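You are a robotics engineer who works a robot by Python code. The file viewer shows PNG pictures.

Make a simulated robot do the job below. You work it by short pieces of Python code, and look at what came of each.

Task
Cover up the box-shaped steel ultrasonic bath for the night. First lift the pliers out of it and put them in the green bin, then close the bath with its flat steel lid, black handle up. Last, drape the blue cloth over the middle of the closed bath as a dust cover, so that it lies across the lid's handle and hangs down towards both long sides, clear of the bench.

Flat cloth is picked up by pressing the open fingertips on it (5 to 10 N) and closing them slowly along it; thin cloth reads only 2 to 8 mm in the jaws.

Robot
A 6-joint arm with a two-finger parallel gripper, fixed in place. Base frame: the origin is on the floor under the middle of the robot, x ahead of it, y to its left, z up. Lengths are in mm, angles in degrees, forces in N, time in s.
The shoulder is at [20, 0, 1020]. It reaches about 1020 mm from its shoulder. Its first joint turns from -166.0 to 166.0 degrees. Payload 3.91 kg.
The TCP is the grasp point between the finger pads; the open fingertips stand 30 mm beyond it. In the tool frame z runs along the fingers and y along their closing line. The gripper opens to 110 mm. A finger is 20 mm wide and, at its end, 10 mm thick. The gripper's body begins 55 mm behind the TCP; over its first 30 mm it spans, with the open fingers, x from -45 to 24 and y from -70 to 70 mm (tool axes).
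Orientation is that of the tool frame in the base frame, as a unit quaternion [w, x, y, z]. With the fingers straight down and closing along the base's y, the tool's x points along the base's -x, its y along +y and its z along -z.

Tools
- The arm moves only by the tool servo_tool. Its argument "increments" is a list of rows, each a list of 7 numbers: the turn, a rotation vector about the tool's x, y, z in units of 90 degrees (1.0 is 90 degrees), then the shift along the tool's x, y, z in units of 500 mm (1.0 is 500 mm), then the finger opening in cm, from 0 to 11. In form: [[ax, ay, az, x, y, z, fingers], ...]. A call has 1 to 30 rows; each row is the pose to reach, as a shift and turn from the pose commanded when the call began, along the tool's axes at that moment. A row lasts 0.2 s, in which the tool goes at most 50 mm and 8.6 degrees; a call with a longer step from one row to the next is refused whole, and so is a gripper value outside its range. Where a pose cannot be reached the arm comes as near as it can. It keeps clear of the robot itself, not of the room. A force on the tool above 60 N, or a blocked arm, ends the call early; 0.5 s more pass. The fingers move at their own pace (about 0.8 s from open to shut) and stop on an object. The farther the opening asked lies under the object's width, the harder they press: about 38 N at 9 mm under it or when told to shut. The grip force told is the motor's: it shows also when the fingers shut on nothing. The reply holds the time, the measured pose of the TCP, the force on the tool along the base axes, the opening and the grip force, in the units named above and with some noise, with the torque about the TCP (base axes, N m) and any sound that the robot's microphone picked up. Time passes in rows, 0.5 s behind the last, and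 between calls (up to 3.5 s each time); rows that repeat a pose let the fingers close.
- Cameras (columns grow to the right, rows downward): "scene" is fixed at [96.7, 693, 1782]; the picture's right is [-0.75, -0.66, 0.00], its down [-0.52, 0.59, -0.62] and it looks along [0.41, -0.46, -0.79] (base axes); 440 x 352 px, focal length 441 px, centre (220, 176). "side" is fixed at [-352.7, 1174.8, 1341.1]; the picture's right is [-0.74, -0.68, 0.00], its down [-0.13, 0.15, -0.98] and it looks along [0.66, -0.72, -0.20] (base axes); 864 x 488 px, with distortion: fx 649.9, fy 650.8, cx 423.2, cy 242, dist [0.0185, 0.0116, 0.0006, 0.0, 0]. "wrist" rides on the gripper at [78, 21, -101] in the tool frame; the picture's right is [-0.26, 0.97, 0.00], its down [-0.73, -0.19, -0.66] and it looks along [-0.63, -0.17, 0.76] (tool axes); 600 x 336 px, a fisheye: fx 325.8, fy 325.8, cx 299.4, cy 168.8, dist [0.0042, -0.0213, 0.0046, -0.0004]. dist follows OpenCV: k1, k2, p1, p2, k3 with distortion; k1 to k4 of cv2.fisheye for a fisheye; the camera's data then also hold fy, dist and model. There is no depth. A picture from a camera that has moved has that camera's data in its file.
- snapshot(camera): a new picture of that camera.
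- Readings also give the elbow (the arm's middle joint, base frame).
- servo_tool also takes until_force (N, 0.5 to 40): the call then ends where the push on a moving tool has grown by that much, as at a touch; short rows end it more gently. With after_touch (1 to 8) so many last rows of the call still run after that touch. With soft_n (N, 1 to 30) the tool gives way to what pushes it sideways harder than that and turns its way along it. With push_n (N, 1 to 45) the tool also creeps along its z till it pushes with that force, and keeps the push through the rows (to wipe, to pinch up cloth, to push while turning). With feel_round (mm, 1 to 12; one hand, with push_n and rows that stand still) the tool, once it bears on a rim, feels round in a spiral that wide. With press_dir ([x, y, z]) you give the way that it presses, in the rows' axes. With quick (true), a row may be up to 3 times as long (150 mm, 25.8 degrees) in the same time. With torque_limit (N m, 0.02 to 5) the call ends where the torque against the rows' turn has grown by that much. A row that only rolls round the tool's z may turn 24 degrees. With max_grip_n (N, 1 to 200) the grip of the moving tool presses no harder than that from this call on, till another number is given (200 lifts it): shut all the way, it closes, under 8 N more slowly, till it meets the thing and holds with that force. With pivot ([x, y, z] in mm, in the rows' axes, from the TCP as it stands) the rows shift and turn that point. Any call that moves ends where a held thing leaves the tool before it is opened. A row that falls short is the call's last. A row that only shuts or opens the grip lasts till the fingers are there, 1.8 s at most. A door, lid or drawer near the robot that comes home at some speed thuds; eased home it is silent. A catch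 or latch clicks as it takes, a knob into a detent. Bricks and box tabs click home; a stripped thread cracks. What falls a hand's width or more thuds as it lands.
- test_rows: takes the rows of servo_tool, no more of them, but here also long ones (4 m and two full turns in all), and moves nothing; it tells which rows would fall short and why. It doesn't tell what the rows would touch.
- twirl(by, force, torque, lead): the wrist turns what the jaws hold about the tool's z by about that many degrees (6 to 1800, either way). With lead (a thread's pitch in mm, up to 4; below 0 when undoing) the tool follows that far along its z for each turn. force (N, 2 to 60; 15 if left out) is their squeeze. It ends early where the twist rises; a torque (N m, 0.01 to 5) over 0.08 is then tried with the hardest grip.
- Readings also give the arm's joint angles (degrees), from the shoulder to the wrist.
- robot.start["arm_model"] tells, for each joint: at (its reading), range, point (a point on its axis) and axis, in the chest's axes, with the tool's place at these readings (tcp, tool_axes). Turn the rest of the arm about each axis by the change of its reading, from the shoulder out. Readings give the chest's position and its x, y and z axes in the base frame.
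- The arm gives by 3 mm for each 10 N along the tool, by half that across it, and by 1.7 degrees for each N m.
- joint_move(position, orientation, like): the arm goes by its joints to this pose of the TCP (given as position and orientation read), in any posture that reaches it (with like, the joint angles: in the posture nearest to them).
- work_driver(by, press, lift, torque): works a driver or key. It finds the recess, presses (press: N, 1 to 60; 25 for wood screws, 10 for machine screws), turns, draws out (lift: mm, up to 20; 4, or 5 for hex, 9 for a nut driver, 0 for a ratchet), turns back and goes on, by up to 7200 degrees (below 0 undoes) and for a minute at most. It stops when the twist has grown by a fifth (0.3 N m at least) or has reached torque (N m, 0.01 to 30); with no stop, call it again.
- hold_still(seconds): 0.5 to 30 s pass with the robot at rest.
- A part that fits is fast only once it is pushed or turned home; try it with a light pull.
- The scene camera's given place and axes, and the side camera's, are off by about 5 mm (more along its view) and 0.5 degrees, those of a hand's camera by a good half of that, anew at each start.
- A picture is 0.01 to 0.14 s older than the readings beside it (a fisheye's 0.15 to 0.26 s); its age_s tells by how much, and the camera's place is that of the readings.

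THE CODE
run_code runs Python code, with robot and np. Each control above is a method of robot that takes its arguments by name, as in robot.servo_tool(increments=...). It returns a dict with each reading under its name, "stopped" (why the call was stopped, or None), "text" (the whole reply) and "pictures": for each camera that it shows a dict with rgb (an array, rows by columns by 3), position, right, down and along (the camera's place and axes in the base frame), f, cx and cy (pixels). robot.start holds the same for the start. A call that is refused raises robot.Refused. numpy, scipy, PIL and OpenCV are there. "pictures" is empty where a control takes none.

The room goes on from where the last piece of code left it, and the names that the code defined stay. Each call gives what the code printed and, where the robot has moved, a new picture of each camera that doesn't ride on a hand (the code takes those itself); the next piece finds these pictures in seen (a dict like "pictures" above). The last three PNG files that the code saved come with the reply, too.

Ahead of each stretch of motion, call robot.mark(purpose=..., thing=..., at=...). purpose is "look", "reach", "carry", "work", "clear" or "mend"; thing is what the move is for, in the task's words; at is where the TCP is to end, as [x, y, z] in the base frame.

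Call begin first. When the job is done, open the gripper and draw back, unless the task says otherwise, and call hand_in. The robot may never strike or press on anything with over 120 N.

Request:
begin()

```text
The code runs in /workdir/runs/start0.
time: 0.0
position: [92.8, 357.5, 1311.6]
orientation: [0.0, 0.0, 1.0, 0.0]
ft_force: [0.2, 0.3, -0.3]
moment: [-0.01, -0.01, 0.03]
finger_gap: 109.8
grip_force: 0.2
joint angles: [-78.5, 0.0, 0.0, 74.6, 0.0, 105.3, 78.4]
elbow: [14.6, -27.4, 1439.8]
chest position: [-0.0, 1.5, 1019.8]
chest axes: [[1.0, 0.0, 0.0], [0.0, 1.0, 0.0], [0.0, 0.0, 1.0]]
at 0 s; pictures: scene, side
```

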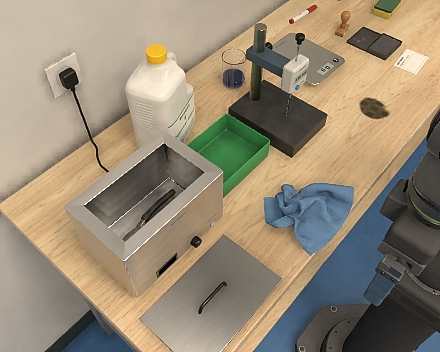

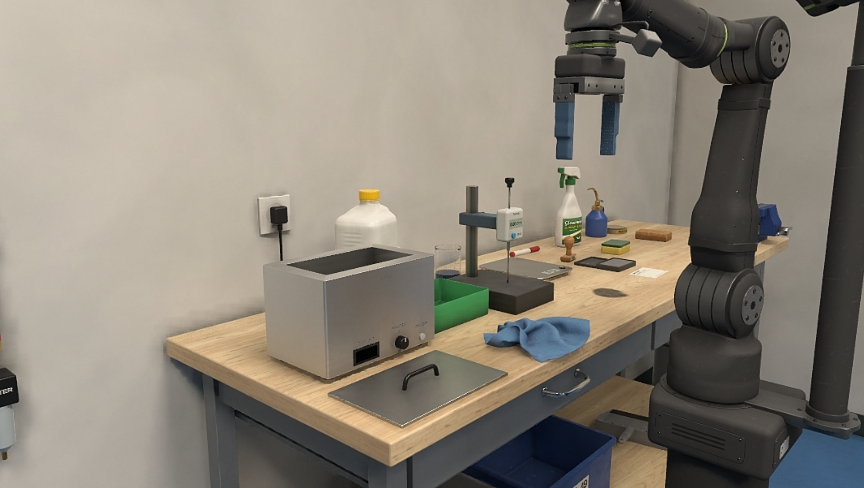

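```python
import numpy as np, cv2
from PIL import Image
S=robot.start
print({k:v for k,v in S.items() if k not in('pictures','text')})
for c,p in S['pictures'].items():
    print(c,{k:v for k,v in p.items() if k!='rgb'})
def save(img,name,box=None,s=3):
    if box: img=img[box[1]:box[3],box[0]:box[2]]
    Image.fromarray(img).resize((img.shape[1]*s,img.shape[0]*s),Image.LANCZOS).save(name)
w=robot.snapshot(camera='wrist')
print(w.keys()); W0=w['pictures']['wrist']; print({k:v for k,v in W0.items() if k!='rgb'})
save(S['pictures']['scene']['rgb'],'a.png',s=3)
save(S['pictures']['side']['rgb'],'b.png',(230,160,630,450),s=3)
save(W0['rgb'],'c.png',s=2)
```

```text
{'stopped': None, 'time': 0.0, 'position': [92.8, 357.5, 1311.6], 'orientation': [0.0, 0.0, 1.0, 0.0], 'ft_force': [0.2, 0.3, -0.3], 'moment': [-0.01, -0.01, 0.03], 'finger_gap': 109.8, 'grip_force': 0.2, 'joint angles': [-78.5, 0.0, 0.0, 74.6, 0.0, 105.3, 78.4], 'elbow': [14.6, -27.4, 1439.8], 'chest position': [-0.0, 1.5, 1019.8], 'chest axes': [[1.0, 0.0, 0.0], [0.0, 1.0, 0.0], [0.0, 0.0, 1.0]], 'arm_model': {'at': [-78.45, 0.05, 0.0, 74.64, -0.01, 105.31, 78.44], 'range': [[-164.0, 164.0], [-84.0, 118.0], [0.0, 0.0], [2.0, 152.0], [-164.0, 164.0], [-115.0, 115.0], [-172.0, 172.0]], 'point': [[20.0, 0.0, -170.0], [20.0, 0.0, 0.0], [20.0, 0.1, 126.0], [14.1, -29.1, 420.0], [40.4, 99.7, 424.9], [92.9, 356.7, 496.7], [92.9, 356.7, 426.7]], 'axis': [[0.0, 0.0, -1.0], [-0.9798, 0.2002, 0.0], [0.0, 0.0, 0.0], [-0.9798, 0.2002, 0.0], [0.1931, 0.945, 0.2641], [-0.9798, 0.2002, -0.0002], [0.0002, 0.0001, -1.0]], 'slides': [False, False, False, False, False, False, False], 'tcp': [92.9, 356.7, 291.7], 'tool_axes': [[-1.0, -0.0001, -0.0002], [-0.0001, 1.0, 0.0001], [0.0002, 0.0001, -1.0]]}}
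scene {'position': array([  96.7,  693. , 1782. ]), 'right': array([-0.7518, -0.6594,  0.    ]), 'down': array([-0.519 ,  0.5917, -0.617 ]), 'along': array([ 0.4068, -0.4638, -0.787 ]), 'f': 440.9, 'cx': 220.0, 'cy': 176.0, 'age_s': 0.02}
wrist {'position': array([  13.4,  378.9, 1412. ]), 'right': array([2.567e-01, 9.665e-01, 9.000e-04]), 'down': array([ 0.7305, -0.1945,  0.6546]), 'along': array([ 0.6329, -0.1674, -0.7559]), 'f': 325.8, 'cx': 299.4, 'cy': 168.8, 'fy': 325.8, 'dist': array([ 0.0042, -0.0213,  0.0046, -0.0004]), 'model': 'fisheye', 'age_s': 0.172}
side {'position': array([-352.7, 1174.8, 1341.1]), 'right': array([-0.7373, -0.6756,  0.    ]), 'down': array([-0.1333,  0.1454, -0.9804]), 'along': array([ 0.6623, -0.7228, -0.1972]), 'f': 649.9, 'cx': 423.2, 'cy': 242.0, 'fy': 650.8, 'dist': array([0.0185, 0.0116, 0.0006, 0.    , 0.    ]), 'model': 'radial', 'age_s': 0.043}
dict_keys(['stopped', 'text', 'taken', 'pictures'])
{'position': array([  13.4,  378.9, 1412. ]), 'right': array([2.567e-01, 9.665e-01, 9.000e-04]), 'down': array([ 0.7305, -0.1945,  0.6546]), 'along': array([ 0.6329, -0.1674, -0.7559]), 'f': 325.8, 'cx': 299.4, 'cy': 168.8, 'fy': 325.8, 'dist': array([ 0.0042, -0.0213,  0.0046, -0.0004]), 'model': 'fisheye', 'age_s': 0.172}
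at 0 s; pictures: a.png, b.png, c.png
```

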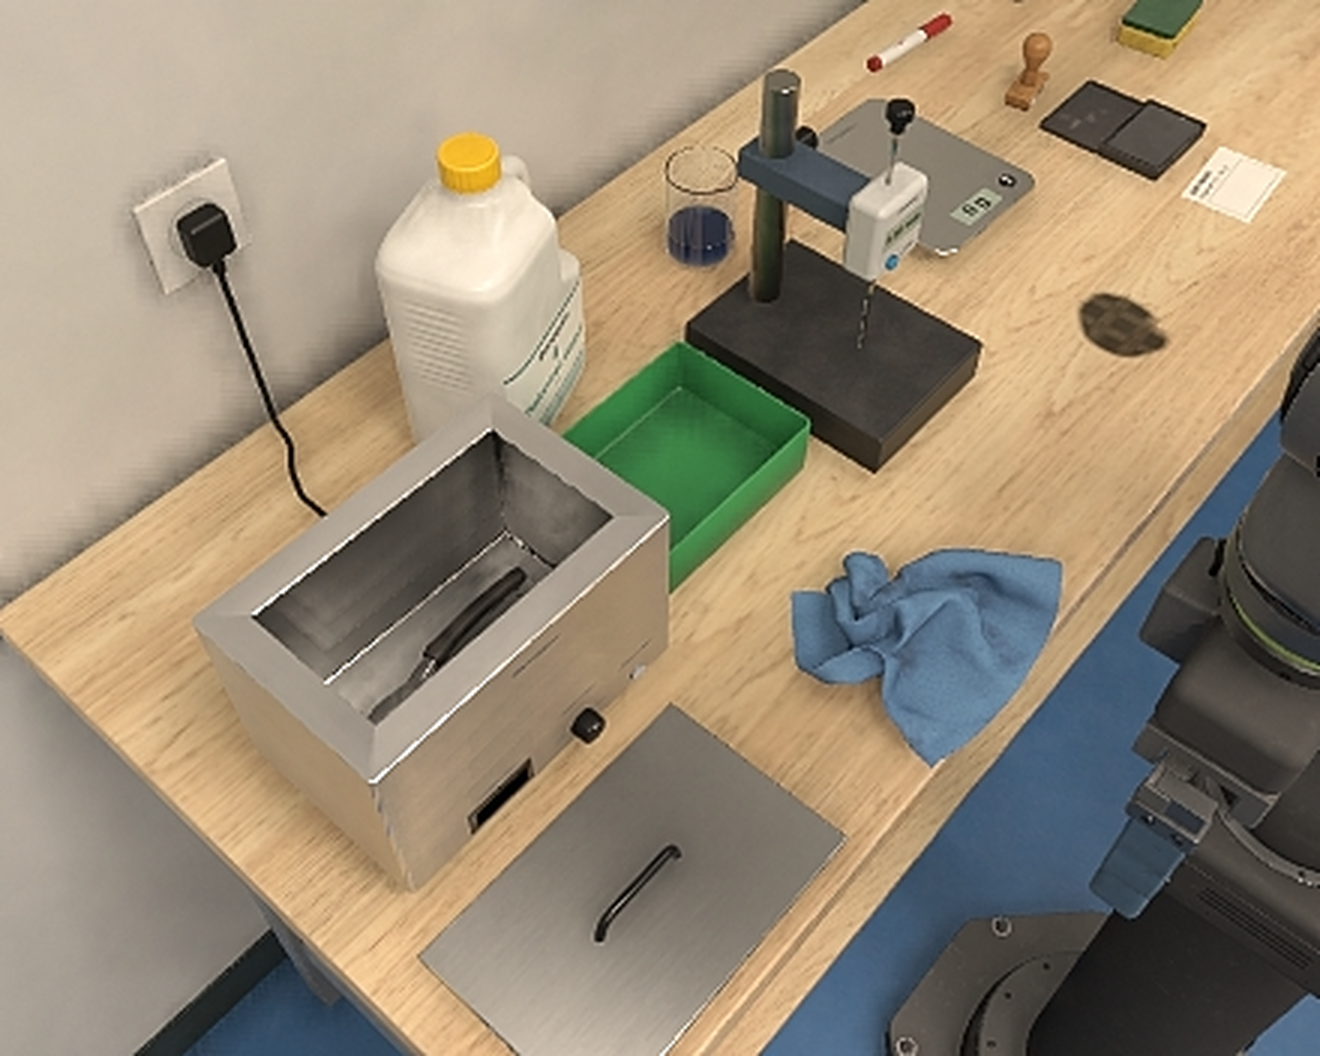

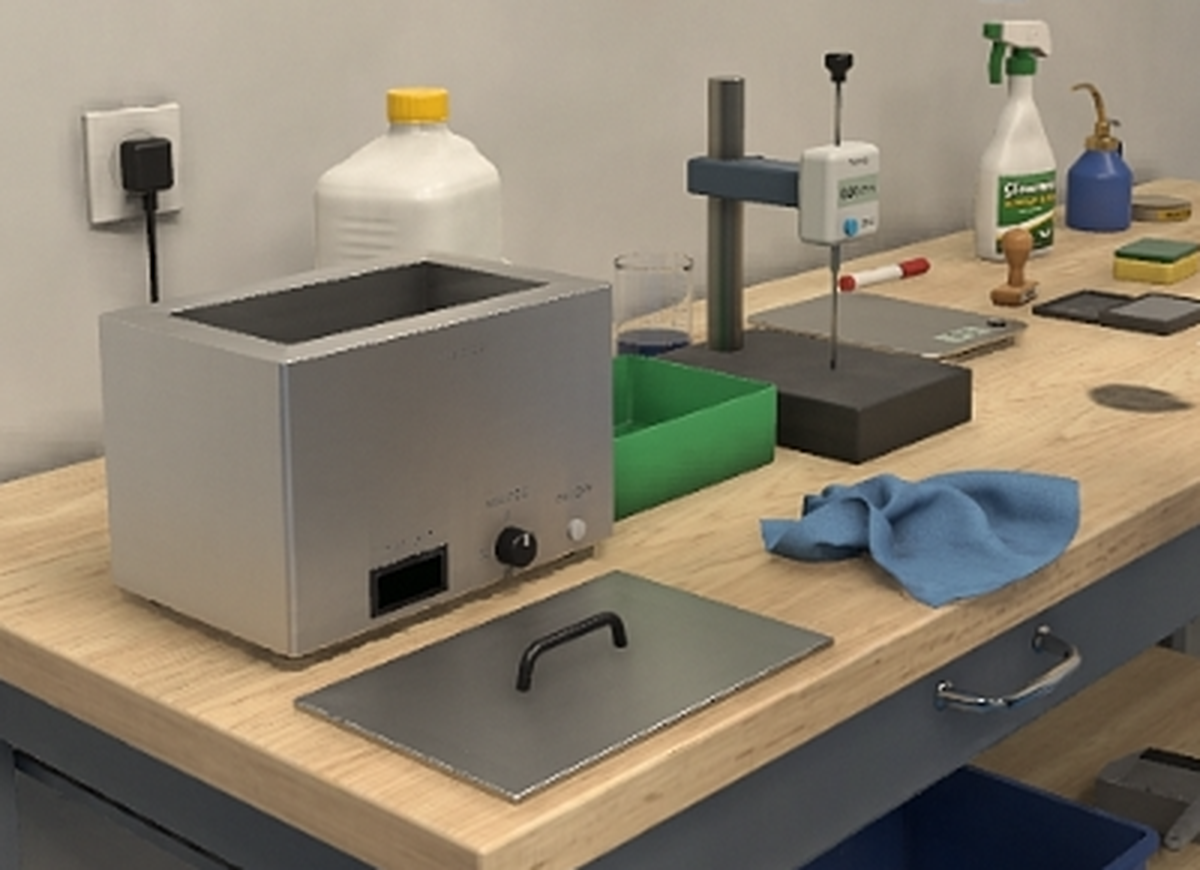

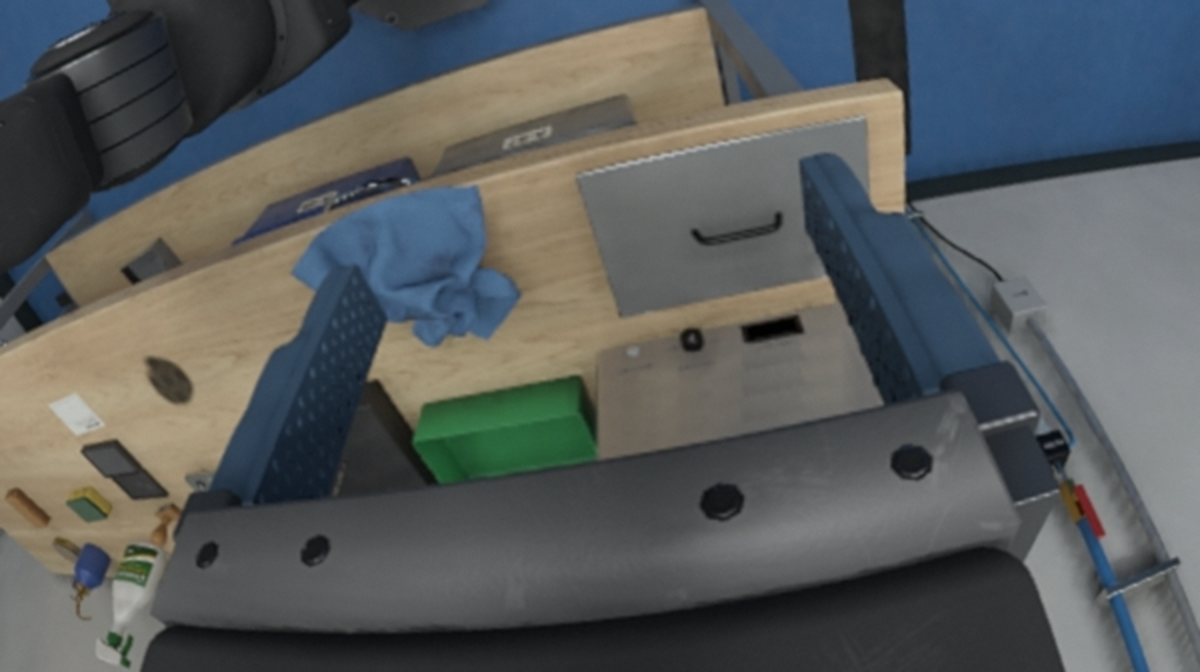

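```python
from scipy.spatial.transform import Rotation as Rot
def ray(p,u,v):
    f=p['f'];fy=p.get('fy',f)
    K=np.array([[f,0,p['cx']],[0,fy,p['cy']],[0,0,1.]])
    pt=np.array([[[u,v]]],float)
    m=p.get('model')
    if m=='fisheye': x,y=cv2.fisheye.undistortPoints(pt,K,np.array(p['dist'],float))[0,0]
    elif m=='radial': x,y=cv2.undistortPoints(pt,K,np.array(p['dist'],float))[0,0]
    else: x,y=(u-p['cx'])/f,(v-p['cy'])/fy
    d=x*p['right']+y*p['down']+p['along']
    return np.array(p['position'],float),d/np.linalg.norm(d)
def proj(p,X):
    X=np.atleast_2d(np.array(X,float))-p['position']
    c=np.stack([X@p['right'],X@p['down'],X@p['along']],1)
    f=p['f'];fy=p.get('fy',f)
    K=np.array([[f,0,p['cx']],[0,fy,p['cy']],[0,0,1.]])
    m=p.get('model')
    if m=='fisheye': r=cv2.fisheye.projectPoints(c[None],np.zeros(3),np.zeros(3),K,np.array(p['dist'],float))[0][0]
    else: r=cv2.projectPoints(c,np.zeros(3),np.zeros(3),K,np.array(p.get('dist',np.zeros(5)),float))[0][:,0]
    return r
def tri(*obs):
    A=np.zeros((3,3));b=np.zeros(3);rs=[]
    for p,u,v in obs:
        o,d=ray(p,u,v);M=np.eye(3)-np.outer(d,d);A+=M;b+=M@o;rs.append((o,M))
    X=np.linalg.solve(A,b)
    return X.round(1),[round(float(np.linalg.norm(M@(X-o))),1) for o,M in rs]
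def onz(p,u,v,z):
    o,d=ray(p,u,v);return (o+d*(z-o[2])/d[2]).round(1)
SC=S['pictures']['scene'];SD=S['pictures']['side']
a=lambda u,v:(SC,(u+.5)/3-.5,(v+.5)/3-.5)
b=lambda u,v:(SD,(u+.5)/3-.5+230,(v+.5)/3-.5+160)
c=lambda u,v:(W0,(u+.5)/2-.5,(v+.5)/2-.5)
for n,o in dict(
 bath_nearL=(a(374,783),b(286,363)),bath_farL=(a(195,622),b(100,315)),bath_nearR=(a(669,514),b(611,284)),bath_farR=(a(492,393),b(432,254)),
 in_nearL=(a(373,723),b(291,345)),in_farL=(a(253,617),b(171,313)),in_nearR=(a(614,517),b(548,284)),in_farR=(a(494,430),b(428,262)),
 lid1=(a(418,959),b(295,704)),lid2=(a(672,704),b(618,571),c(620,317)),lid3=(a(846,838),b(833,640),c(578,176)),lid4=(b(516,798),c(866,117)),
 h1=(a(601,939),b(523,688),c(778,215)),h2=(a(677,856),b(620,645),c(696,232)),
 bin1=(a(810,421),b(776,384),c(414,440)),bin1b=(a(803,467),b(773,460),c(424,405)),
 cl1=(a(932,767),b(935,607),c(478,186)),cl2=(a(1061,562),b(1079,480),c(292,272)),cl3=(a(792,592),b(761,520)),
 ).items(): print(n,*tri(*o))
```

```text
bath_nearL [ 463.3  527.5 1070.4] [4.0, 4.0]
bath_farL [ 638.9  527.4 1069.4] [3.7, 3.7]
bath_nearR [ 466.9  256.8 1069.2] [3.8, 3.8]
bath_farR [ 643.7  252.2 1064.4] [6.1, 6.1]
in_nearL [ 494.   500.2 1070.3] [4.9, 4.9]
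in_farL [ 611.1  498.8 1070.5] [6.1, 6.1]
in_nearR [ 494.3  285.1 1069.8] [2.4, 2.4]
in_farR [ 615.4  280.  1066.7] [4.2, 4.2]
lid1 [432.7 553.9 890.7] [4.9, 4.9]
lid2 [431.2 290.3 891.3] [6.0, 4.5, 3.3]
lid3 [262.9 292.9 893.5] [6.1, 4.7, 2.9]
lid4 [257.4 555.4 896.7] [0.4, 0.4]
h1 [345.7 464.  895.1] [5.1, 3.5, 2.9]
h2 [345.9 384.3 895.2] [5.2, 3.8, 2.8]
bin1 [503.4  28.3 947.1] [6.0, 4.8, 5.0]
bin1b [504.5  28.9 888.1] [5.3, 4.6, 3.1]
cl1 [249.6 202.8 890.4] [5.5, 3.7, 3.2]
cl2 [270.3  -9.1 914.5] [6.5, 5.0, 4.0]
cl3 [430.2 141.5 888.1] [4.4, 4.4]
at 0 s; pictures: none, as the robot has not moved
```

```python
ims=[robot.snapshot(camera='scene')['pictures']['scene']['rgb'].astype(float) for i in range(6)]
SCavg=np.mean(ims,0).astype(np.uint8)
ims=[robot.snapshot(camera='side')['pictures']['side']['rgb'].astype(float) for i in range(6)]
SDavg=np.mean(ims,0).astype(np.uint8)
save(SCavg,'a.png',(60,125,230,275),s=7)
save(SDavg,'b.png',(520,0,700,180),s=6)
for z in (1069,1000,990,980,970,960,950):
    print(z,onz(*a(508,535),z),onz(*a(326,684),z),onz(*a(520,573),z),onz(*a(428,657),z),onz(*a(375,712),z))
print(onz(*a(494,430),1069),onz(*a(253,617),1069),onz(*a(373,723),1069),onz(*a(614,517),1069))
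```

```text
1069 [ 540.3  345.6 1069. ] [ 541.8  504.3 1069. ] [ 511.4  362.9 1069. ] [ 508.5  448.5 1069. ] [ 503.4  497.4 1069. ]
1000 [ 583.3  312.  1000. ] [ 584.8  486.  1000. ] [ 551.5  331.  1000. ] [ 548.3  424.8 1000. ] [ 542.7  478.4 1000. ]
990 [589.5 307.1 990. ] [591.1 483.4 990. ] [557.3 326.4 990. ] [554.1 421.4 990. ] [548.4 475.7 990. ]
980 [595.7 302.2 980. ] [597.3 480.7 980. ] [563.2 321.7 980. ] [559.9 417.9 980. ] [554.1 472.9 980. ]
970 [601.9 297.3 970. ] [603.6 478.1 970. ] [569.  317.1 970. ] [565.7 414.5 970. ] [559.8 470.2 970. ]
960 [608.1 292.5 960. ] [609.8 475.4 960. ] [574.8 312.5 960. ] [571.4 411.1 960. ] [565.5 467.5 960. ]
950 [614.4 287.6 950. ] [616.  472.8 950. ] [580.6 307.8 950. ] [577.2 407.7 950. ] [571.2 464.7 950. ]
[ 617.   284.1 1069. ] [ 616.9  502.7 1069. ] [ 498.4  503.3 1069. ] [ 496.6  286.3 1069. ]
at 0 s; pictures: a.png, b.png
```

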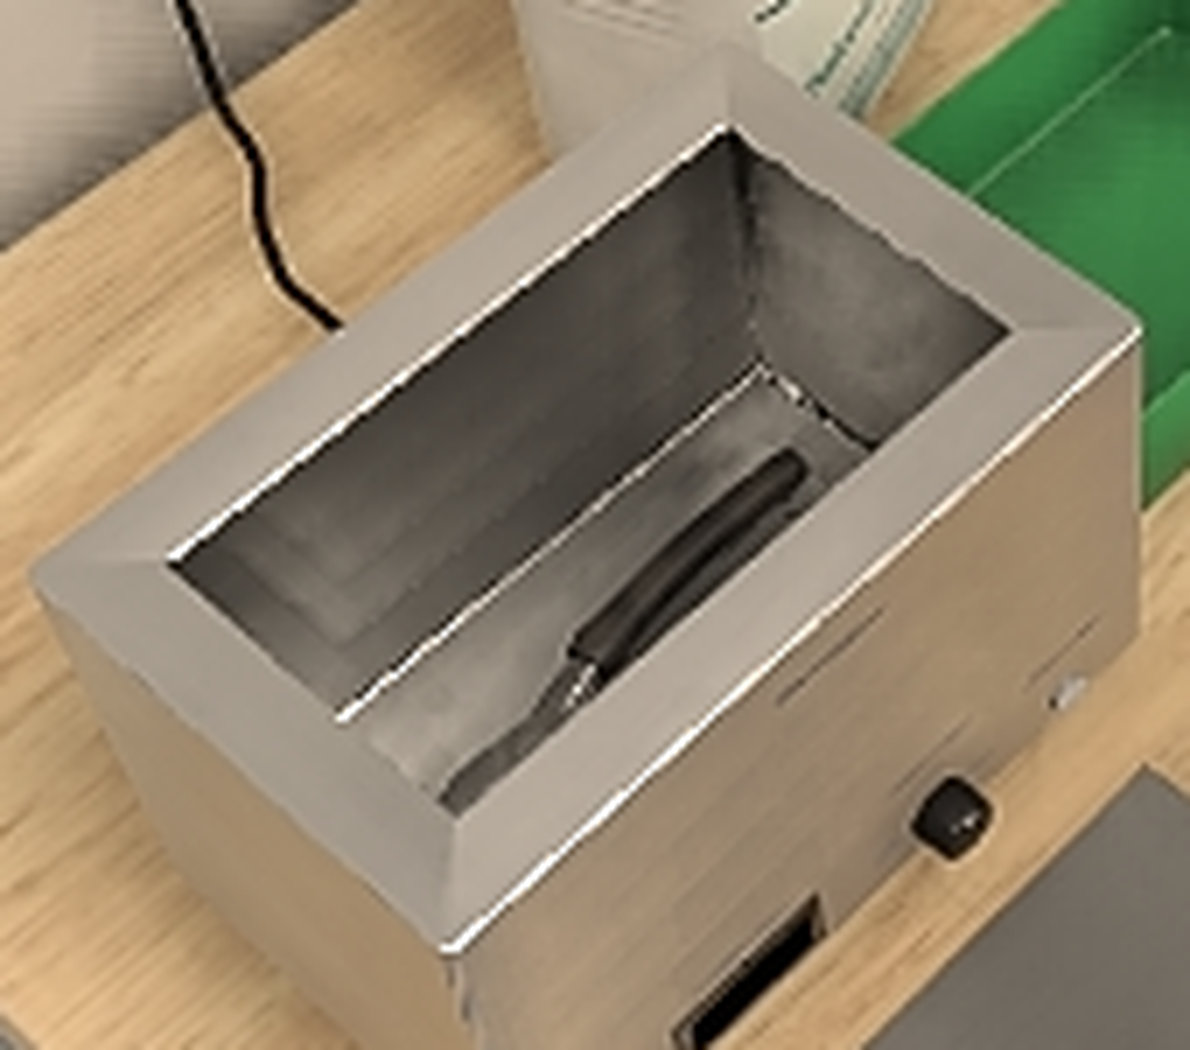

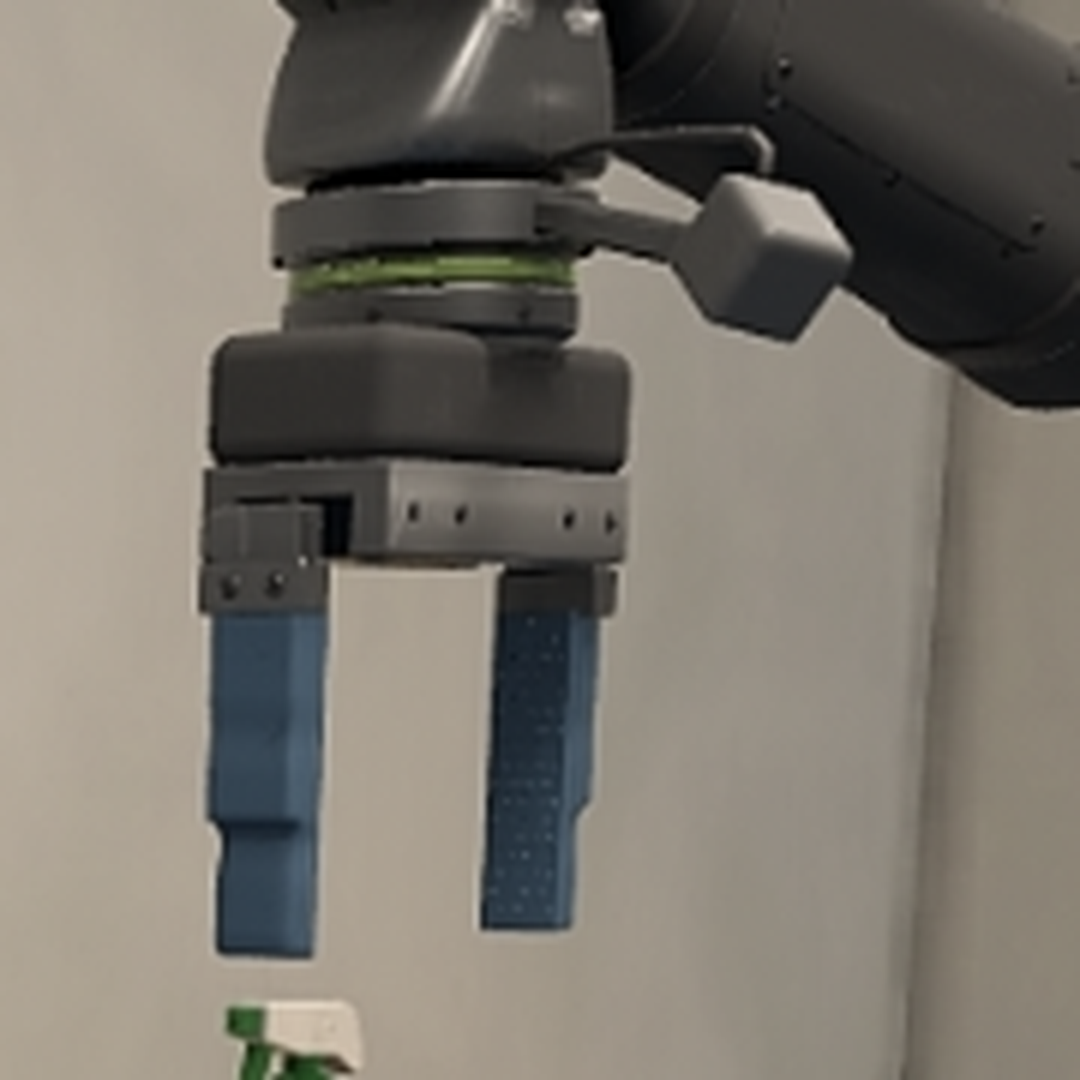

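```python
def onplane(p,u,v,ax,val):
    o,d=ray(p,u,v);return (o+d*(val-o[ax])/d[ax]).round(1)
T0=np.array(S['position'])
g=lambda u,v:(SD,(u+.5)/6-.5+520,(v+.5)/6-.5)
print('side, face x=-24')
for uv in [(388,460),(388,560),(627,476),(626,562)]: print(uv,onplane(*g(*uv),0,T0[0]-24)-T0)
print('finger tips face x=-10')
for uv in [(283,955),(313,955),(556,930),(574,928)]: print(uv,onplane(*g(*uv),0,T0[0]-10)-T0)
print('wrist')
for uv in [(962,393),(1017,520),(180,513),(152,620),(1000,550),(150,640)]: print(uv,onplane(*c(*uv),0,T0[0]-24)-T0, onplane(*c(*uv),0,T0[0]-20)-T0)
for uv in [(802,160),(835,155),(355,268),(330,268)]: print(uv,onplane(*c(*uv),0,T0[0]-10)-T0)
for uv in [(205,470),(388,460),(210,350),(210,455),(375,330)]: print(uv,onplane(*g(*uv),1,T0[1]+52)-T0)
for uv in [(272,230),(265,150),(600,190),(850,260),(790,342),(740,175)]: print(uv,onplane(*g(*uv),1,T0[1]+10)-T0)
print(tri(g(388,560),c(962,393)),tri(g(626,562),c(180,513)),tri(g(388,460),c(1017,520)),T0)
```

```text
side, face x=-24
(388, 460) [-24.   57.1  72.2]
(388, 560) [-24.   55.   51.8]
(627, 476) [-24.  -53.2  72.6]
(626, 562) [-24.  -55.4  53.4]
finger tips face x=-10
(283, 955) [-10.   66.7 -31.1]
(313, 955) [-10.   54.  -31.8]
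(556, 930) [-10.  -59.5 -31.9]
(574, 928) [-10.  -68.8 -31.9]
wrist
(962, 393) [-24.   48.2  55.8] [-20.   50.2  52.6]
(1017, 520) [-24.   47.9  72.9] [-20.   49.8  70.9]
(180, 513) [-24.  -59.6  55.4] [-20.  -65.5  52.1]
(152, 620) [-24.  -56.4  74.2] [-20.  -62.1  72.3]
(1000, 550) [-24.   45.   75.5] [-20.   46.7  73.7]
(150, 640) [-24.  -55.4  77.3] [-20.  -60.9  75.7]
(802, 160) [-10.   50.  -29.3]
(835, 155) [-10.   57.7 -28.9]
(355, 268) [-10.  -60.2 -28.1]
(330, 268) [-10.  -69.4 -31.9]
(205, 470) [23.2 52.  71.9]
(388, 460) [-21.2  52.   72.5]
(210, 350) [23.1 52.  97.2]
(210, 455) [22.1 52.  75.1]
(375, 330) [-16.6  52.   99.1]
(272, 230) [ 34.   10.  126.1]
(265, 150) [ 36.7  10.  143.5]
(600, 190) [-44.5  10.  128.4]
(850, 260) [-99.8  10.  110.4]
(790, 342) [-88.4  10.   95. ]
(740, 175) [-75.2  10.  128.9]
(array([  72.1,  407.3, 1364.1]), [0.6, 0.6]) (array([  71.9,  294.3, 1365. ]), [0.6, 0.6]) (array([  72.5,  407.2, 1383.5]), [0.8, 0.8]) [  92.8  357.5 1311.6]
at 0 s; pictures: none, as the robot has not moved
```

```python
from scipy.spatial.transform import Slerp
from scipy.interpolate import CubicSpline
def Rq(q): return Rot.from_quat([q[1],q[2],q[3],q[0]])
def Rdown(phi):
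    "fingers down, tool x at azimuth phi"
    p=np.radians(phi);x=np.array([np.cos(p),np.sin(p),0]);z=np.array([0,0,-1.]);return Rot.from_matrix(np.stack([x,np.cross(z,x),z],1))
cmd=dict(p=np.array(S['position'],float),R=Rq(S['orientation']),g=11.0)
def rows_of(poses):
    Ri=cmd['R'].inv()
    return [[*map(float,(Ri*R).as_rotvec(degrees=True)/90),*map(float,Ri.apply(np.array(p)-cmd['p'])/500),float(g)] for p,R,g in poses]
def show(r):
    print({k:r.get(k) for k in('stopped','time','position','orientation','ft_force','moment','finger_gap','grip_force','joint angles')})
    ex=[l for l in r['text'].split('\n') if not l.startswith(('time','position','orientation','ft_force','moment','finger_gap','grip_force','joint angles','elbow','chest'))]
    if ex: print(ex)
def run(poses,**kw):
    global last
    r=robot.servo_tool(increments=rows_of(poses),**kw);last=r
    if r['stopped'] or 'push_n' in kw or 'soft_n' in kw: cmd.update(p=np.array(r['position'],float),R=Rq(r['orientation']),g=poses[-1][2])
    else: cmd.update(p=np.array(poses[-1][0],float),R=poses[-1][1],g=poses[-1][2])
    show(r);return r
def plan(wps,R=None,g=None,step=42,rstep=7.5,rad=40,gspan=(0,1),rspan=(0,1),nmin=2):
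    P=[cmd['p']]+[np.array(w,float) for w in wps]
    pts=[P[0]]
    for i in range(1,len(P)-1):
        u=P[i-1]-P[i];v=P[i+1]-P[i];lu,lv=np.linalg.norm(u),np.linalg.norm(v)
        r=min(rad,lu/2,lv/2);A=P[i]+u/lu*r;B=P[i]+v/lv*r
        for t in np.linspace(0,1,12): pts.append((1-t)**2*A+2*t*(1-t)*P[i]+t*t*B)
    pts.append(P[-1]);pts=np.array(pts)
    s=np.r_[0,np.cumsum(np.linalg.norm(np.diff(pts,axis=0),axis=1)+1e-9)]
    R=cmd['R'] if R is None else R;g=cmd['g'] if g is None else g
    ang=np.degrees((cmd['R'].inv()*R).magnitude());sl=Slerp([0,1],Rot.concatenate([cmd['R'],R]))
    for n in range(nmin,200):
        v=np.minimum(1,np.minimum(np.arange(1,n+1),np.arange(n,0,-1))/3.);f=np.cumsum(v)/v.sum();m=v.max()/v.sum()
        if m*s[-1]<=step and m*ang/(rspan[1]-rspan[0])<=rstep: break
    sp=lambda t,a:float(np.clip((t-a[0])/(a[1]-a[0]),0,1))
    return [(np.array([np.interp(t*s[-1],s,pts[:,k]) for k in range(3)]),sl(sp(t,rspan)),cmd['g']+(g-cmd['g'])*sp(t,gspan)) for t in f]
def wrist(n=3):
    ps=[robot.snapshot(camera='wrist')['pictures']['wrist'] for i in range(n)]
    p=dict(ps[-1]);p['rgb']=np.mean([q['rgb'] for q in ps],0).astype(np.uint8)
    for k in('position','right','down','along'): p[k]=np.mean([q[k] for q in ps],0)
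    p['tcp']=cmd['p'].copy();p['R']=cmd['R'];return p
ps=plan([(553,415,1165)],R=Rdown(90),g=7.5)
print(len(ps),robot.test_rows(increments=rows_of(ps))['text'])
robot.mark(purpose='reach',thing='pliers',at=[553,415,1165])
run(ps)
W1=wrist();save(W1['rgb'],'c.png',s=2)
```

```text
14 every row is in reach
{'stopped': None, 'time': 3.3, 'position': [553.2, 416.3, 1164.0], 'orientation': [-0.002, 0.707, 0.707, -0.001], 'ft_force': [-0.7, -0.2, -0.5], 'moment': [0.02, 0.01, 0.03], 'finger_gap': 75.0, 'grip_force': 0.1, 'joint angles': [-37.9, 45.1, 0.0, 36.1, 0.1, 99.0, 127.9]}
["joints allow a turn about the tool's z of: [40.0, -300.0]"]
at 3 s; pictures: scene, side, c.png
```

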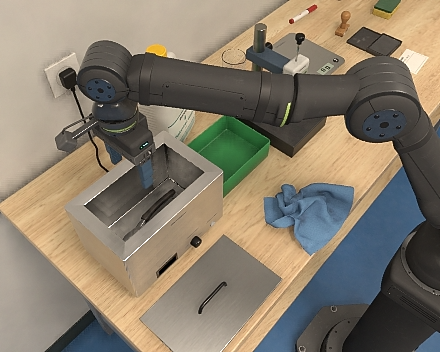

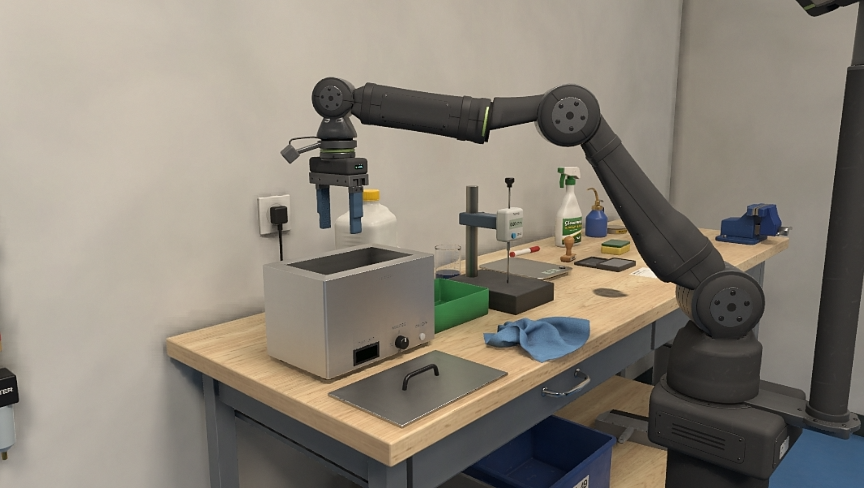

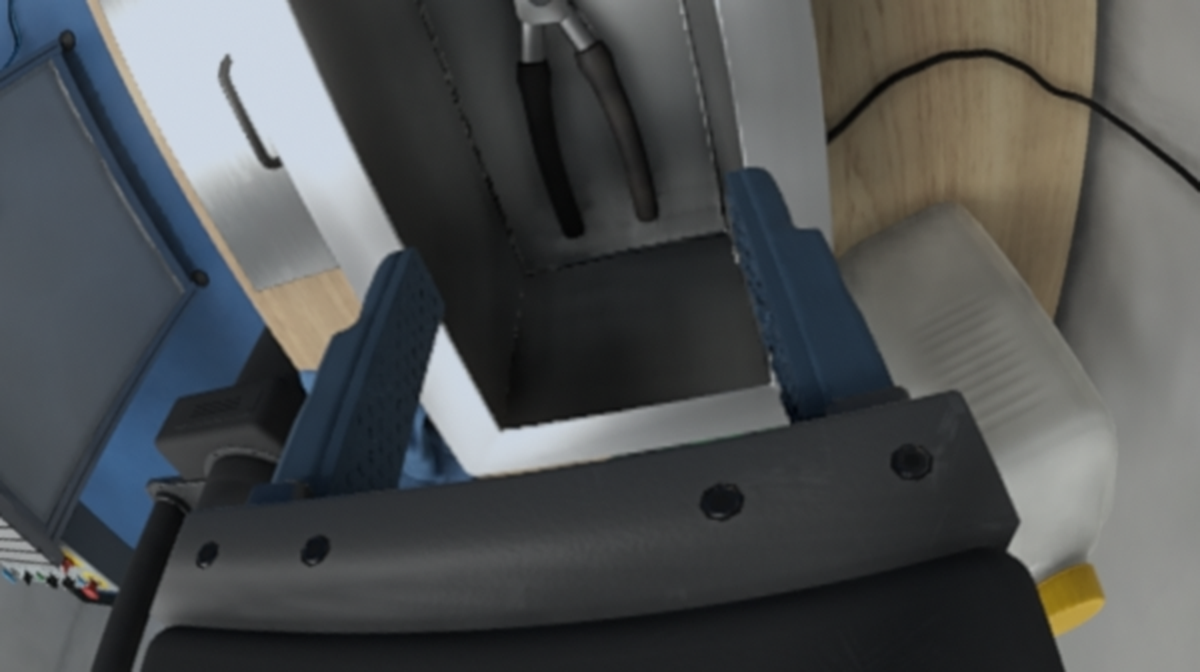

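```python
def avg(cam,n=6):
    return np.mean([robot.snapshot(camera=cam)['pictures'][cam]['rgb'].astype(float) for i in range(n)],0).astype(np.uint8)
SC1=avg('scene');SD1=avg('side')
save(SC1,'a.png',(50,100,230,260),s=7)
save(SD1,'b.png',(255,120,445,290),s=7)
im=(255*(W1['rgb']/255.)**0.6).astype(np.uint8)
save(im,'c.png',(130,0,450,260),s=4)
print({k:v for k,v in W1.items() if k!='rgb'})
d=lambda u,v:(W1,(u+.5)/2-.5,(v+.5)/2-.5)
print(tri(d(726,232),a(508,535)),tri(d(772,384),a(494,430),b(428,262)),tri(d(501,430),a(614,517),b(548,284)),tri(d(647,215),a(520,573)))
```

```text
{'position': array([ 574. ,  494. , 1263.8]), 'right': array([ 0.966 , -0.2584, -0.0031]), 'down': array([-0.1928, -0.7292,  0.6566]), 'along': array([-0.1719, -0.6337, -0.7542]), 'f': 325.8, 'cx': 299.4, 'cy': 168.8, 'fy': 325.8, 'dist': array([ 0.0042, -0.0213,  0.0046, -0.0004]), 'model': 'fisheye', 'age_s': 0.194, 'tcp': array([ 553.,  415., 1165.]), 'R': Rotation.from_matrix(array([[ 2.22044605e-16,  1.00000000e+00,  0.00000000e+00],
                            [ 1.00000000e+00, -2.22044605e-16,  0.00000000e+00],
                            [ 0.00000000e+00,  0.00000000e+00, -1.00000000e+00]]))}
(array([591.8, 307.3, 983.3]), [3.2, 3.2]) (array([ 600.7,  290.4, 1074.8]), [6.1, 9.8, 5.0]) (array([ 481.7,  296.7, 1079. ]), [5.3, 8.4, 5.5]) (array([554.9, 331. , 991.5]), [3.7, 3.7])
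at 3 s; pictures: a.png, b.png, c.png
```

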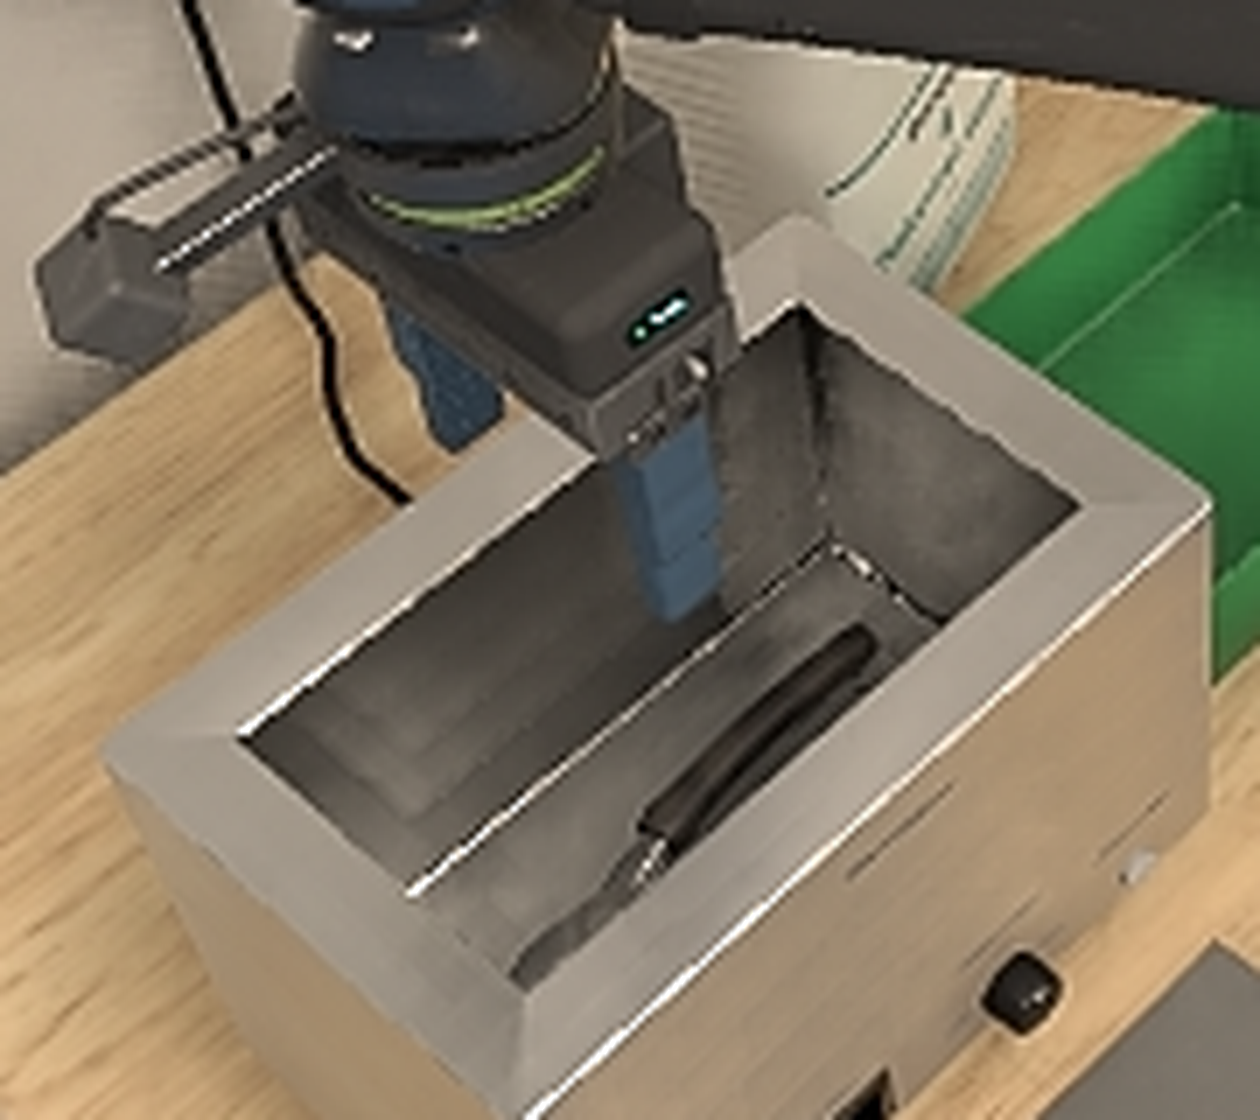

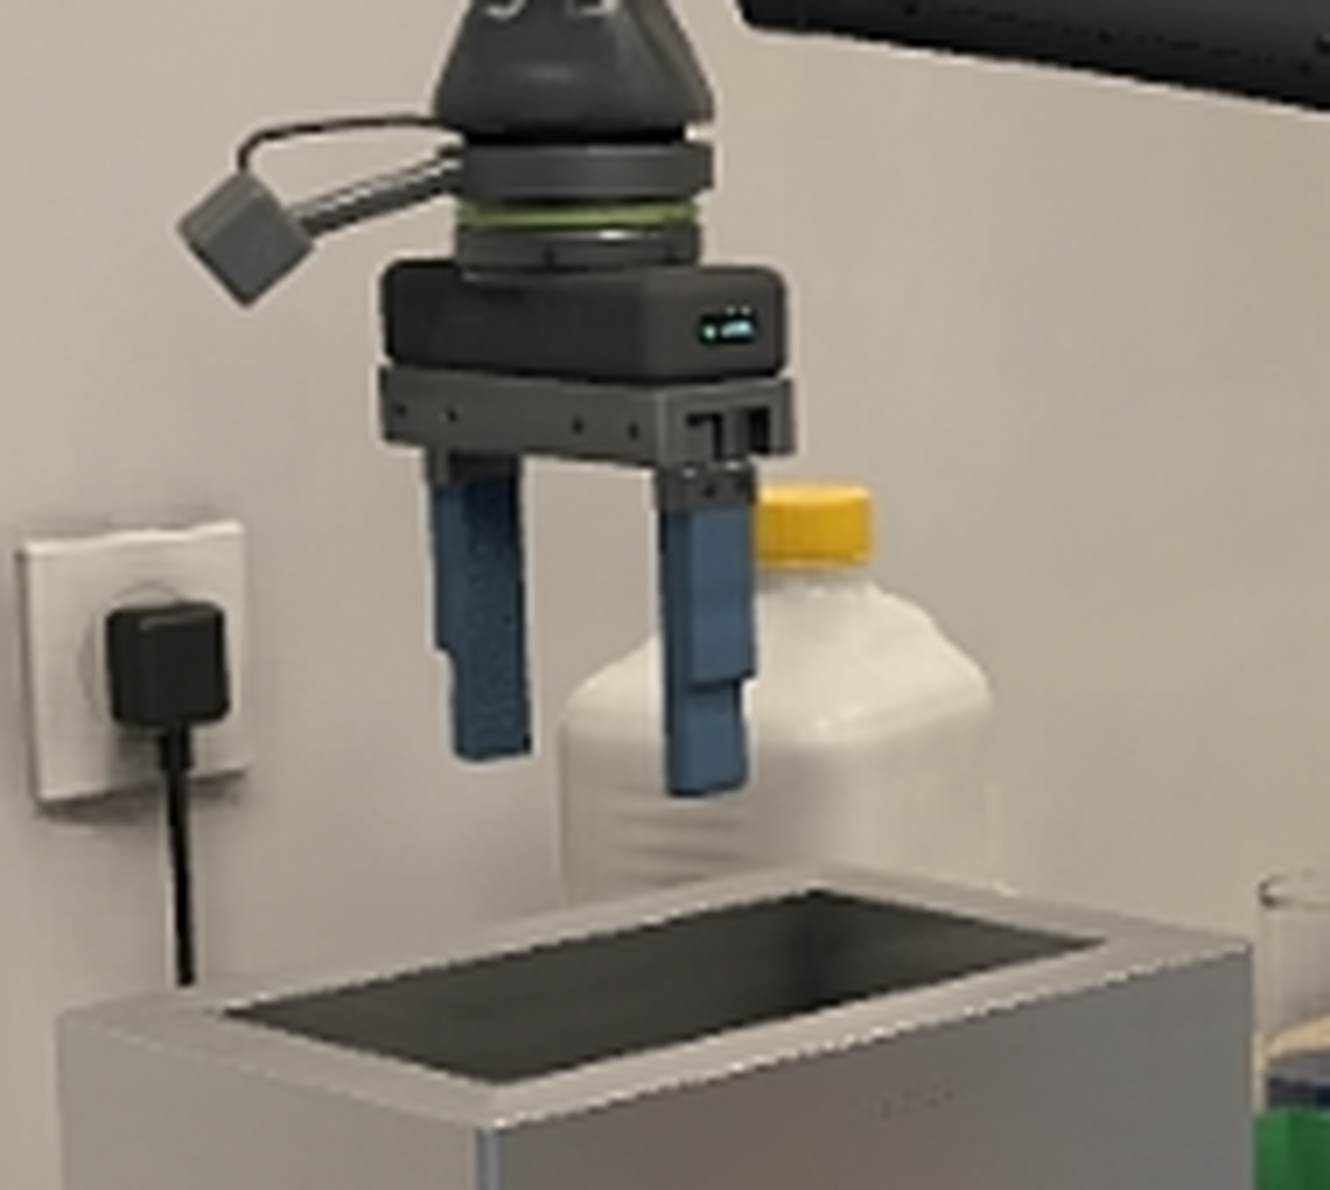

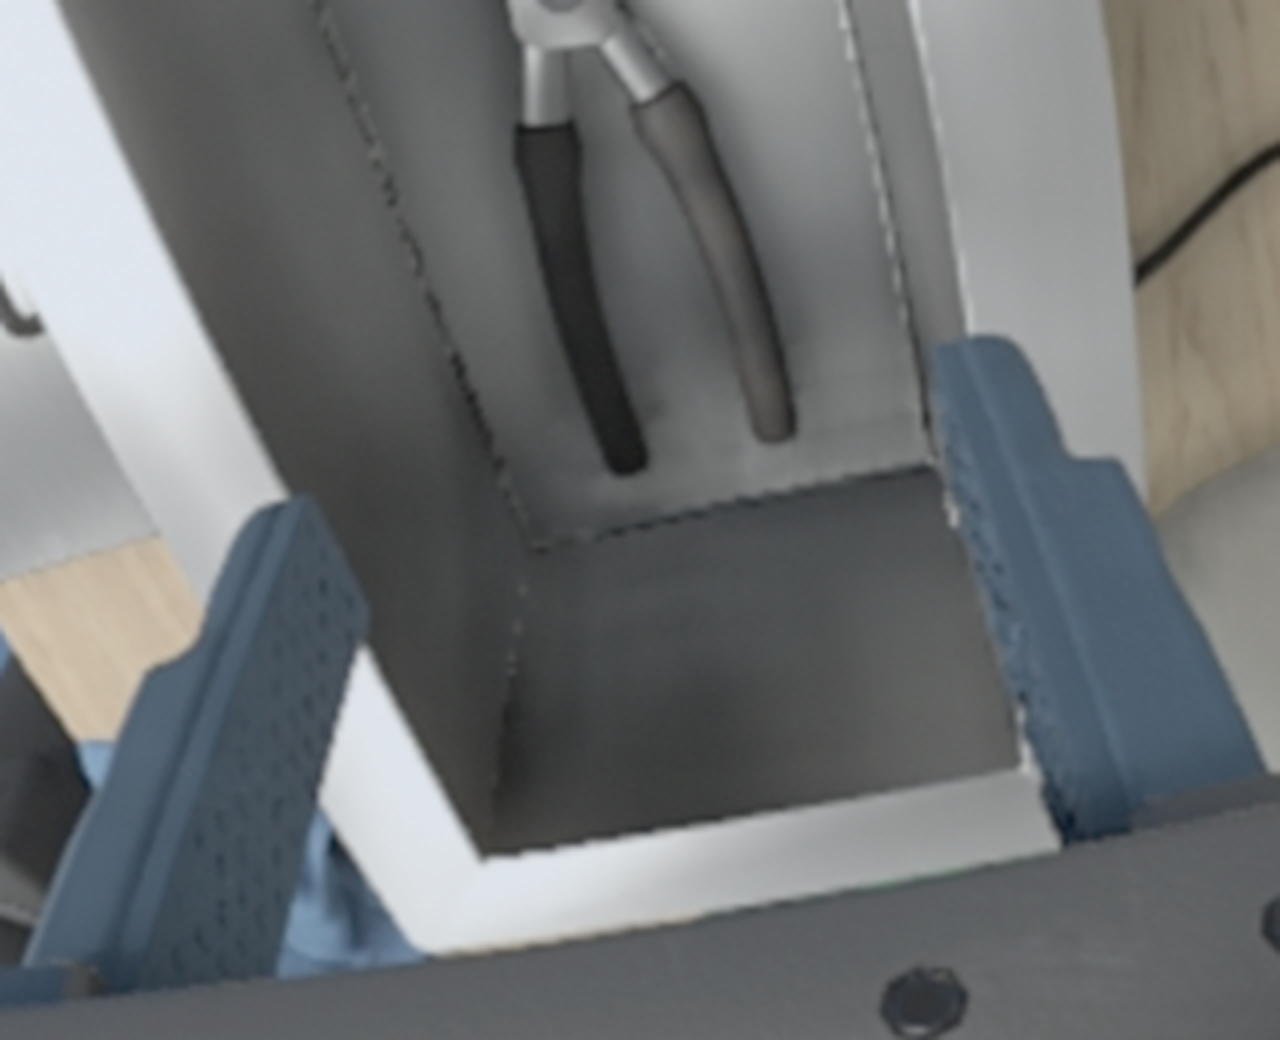

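```python
from scipy.optimize import least_squares
def Z(x0,y0,s): return lambda u,v:((u+.5)/s-.5+x0,(v+.5)/s-.5+y0)
zA=Z(0,0,3);zB=Z(230,160,3);zC=Z(0,0,2);zG=Z(520,0,6);zA1=Z(50,100,7);zB1=Z(255,120,7);zE=Z(130,0,4);zA0=Z(60,125,7)
def corr(p,x):
    M=np.stack([p['right'],p['down'],p['along']],1);U,_,Vt=np.linalg.svd(M);M=U@Vt
    M2=M@Rot.from_rotvec(x[3:],degrees=True).as_matrix()
    q=dict(p);q['position']=p['position']+M@x[:3];q['right'],q['down'],q['along']=M2.T;return q
# wrist camera in tool frame
def camM(p):
    M=np.stack([p['right'],p['down'],p['along']],1);U,_,Vt=np.linalg.svd(M);return U@Vt
for W,T,R in((W0,T0,Rdown(180)),(W1,np.array(last['position']),Rq(last['orientation']))):
    print(R.inv().apply(W['position']-T),(R.inv().as_matrix()@camM(W)).T.round(4))
for i in range(4): print(robot.snapshot(camera='wrist')['pictures']['wrist']['position'])
```

```text
[  79.4   21.4 -100.4] [[-2.567e-01  9.665e-01 -9.000e-04]
 [-7.305e-01 -1.946e-01 -6.546e-01]
 [-6.329e-01 -1.674e-01  7.559e-01]]
[ 77.84114382  20.37656854 -99.77736108] [[-0.2583  0.9661 -0.0013]
 [-0.7282 -0.1957 -0.6568]
 [-0.6348 -0.1687  0.7541]]
[ 574.   494.  1263.8]
[ 574.   494.  1263.8]
[ 574.   494.  1263.8]
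[ 574.   494.  1263.8]
at 3 s; pictures: none, as the robot has not moved
```

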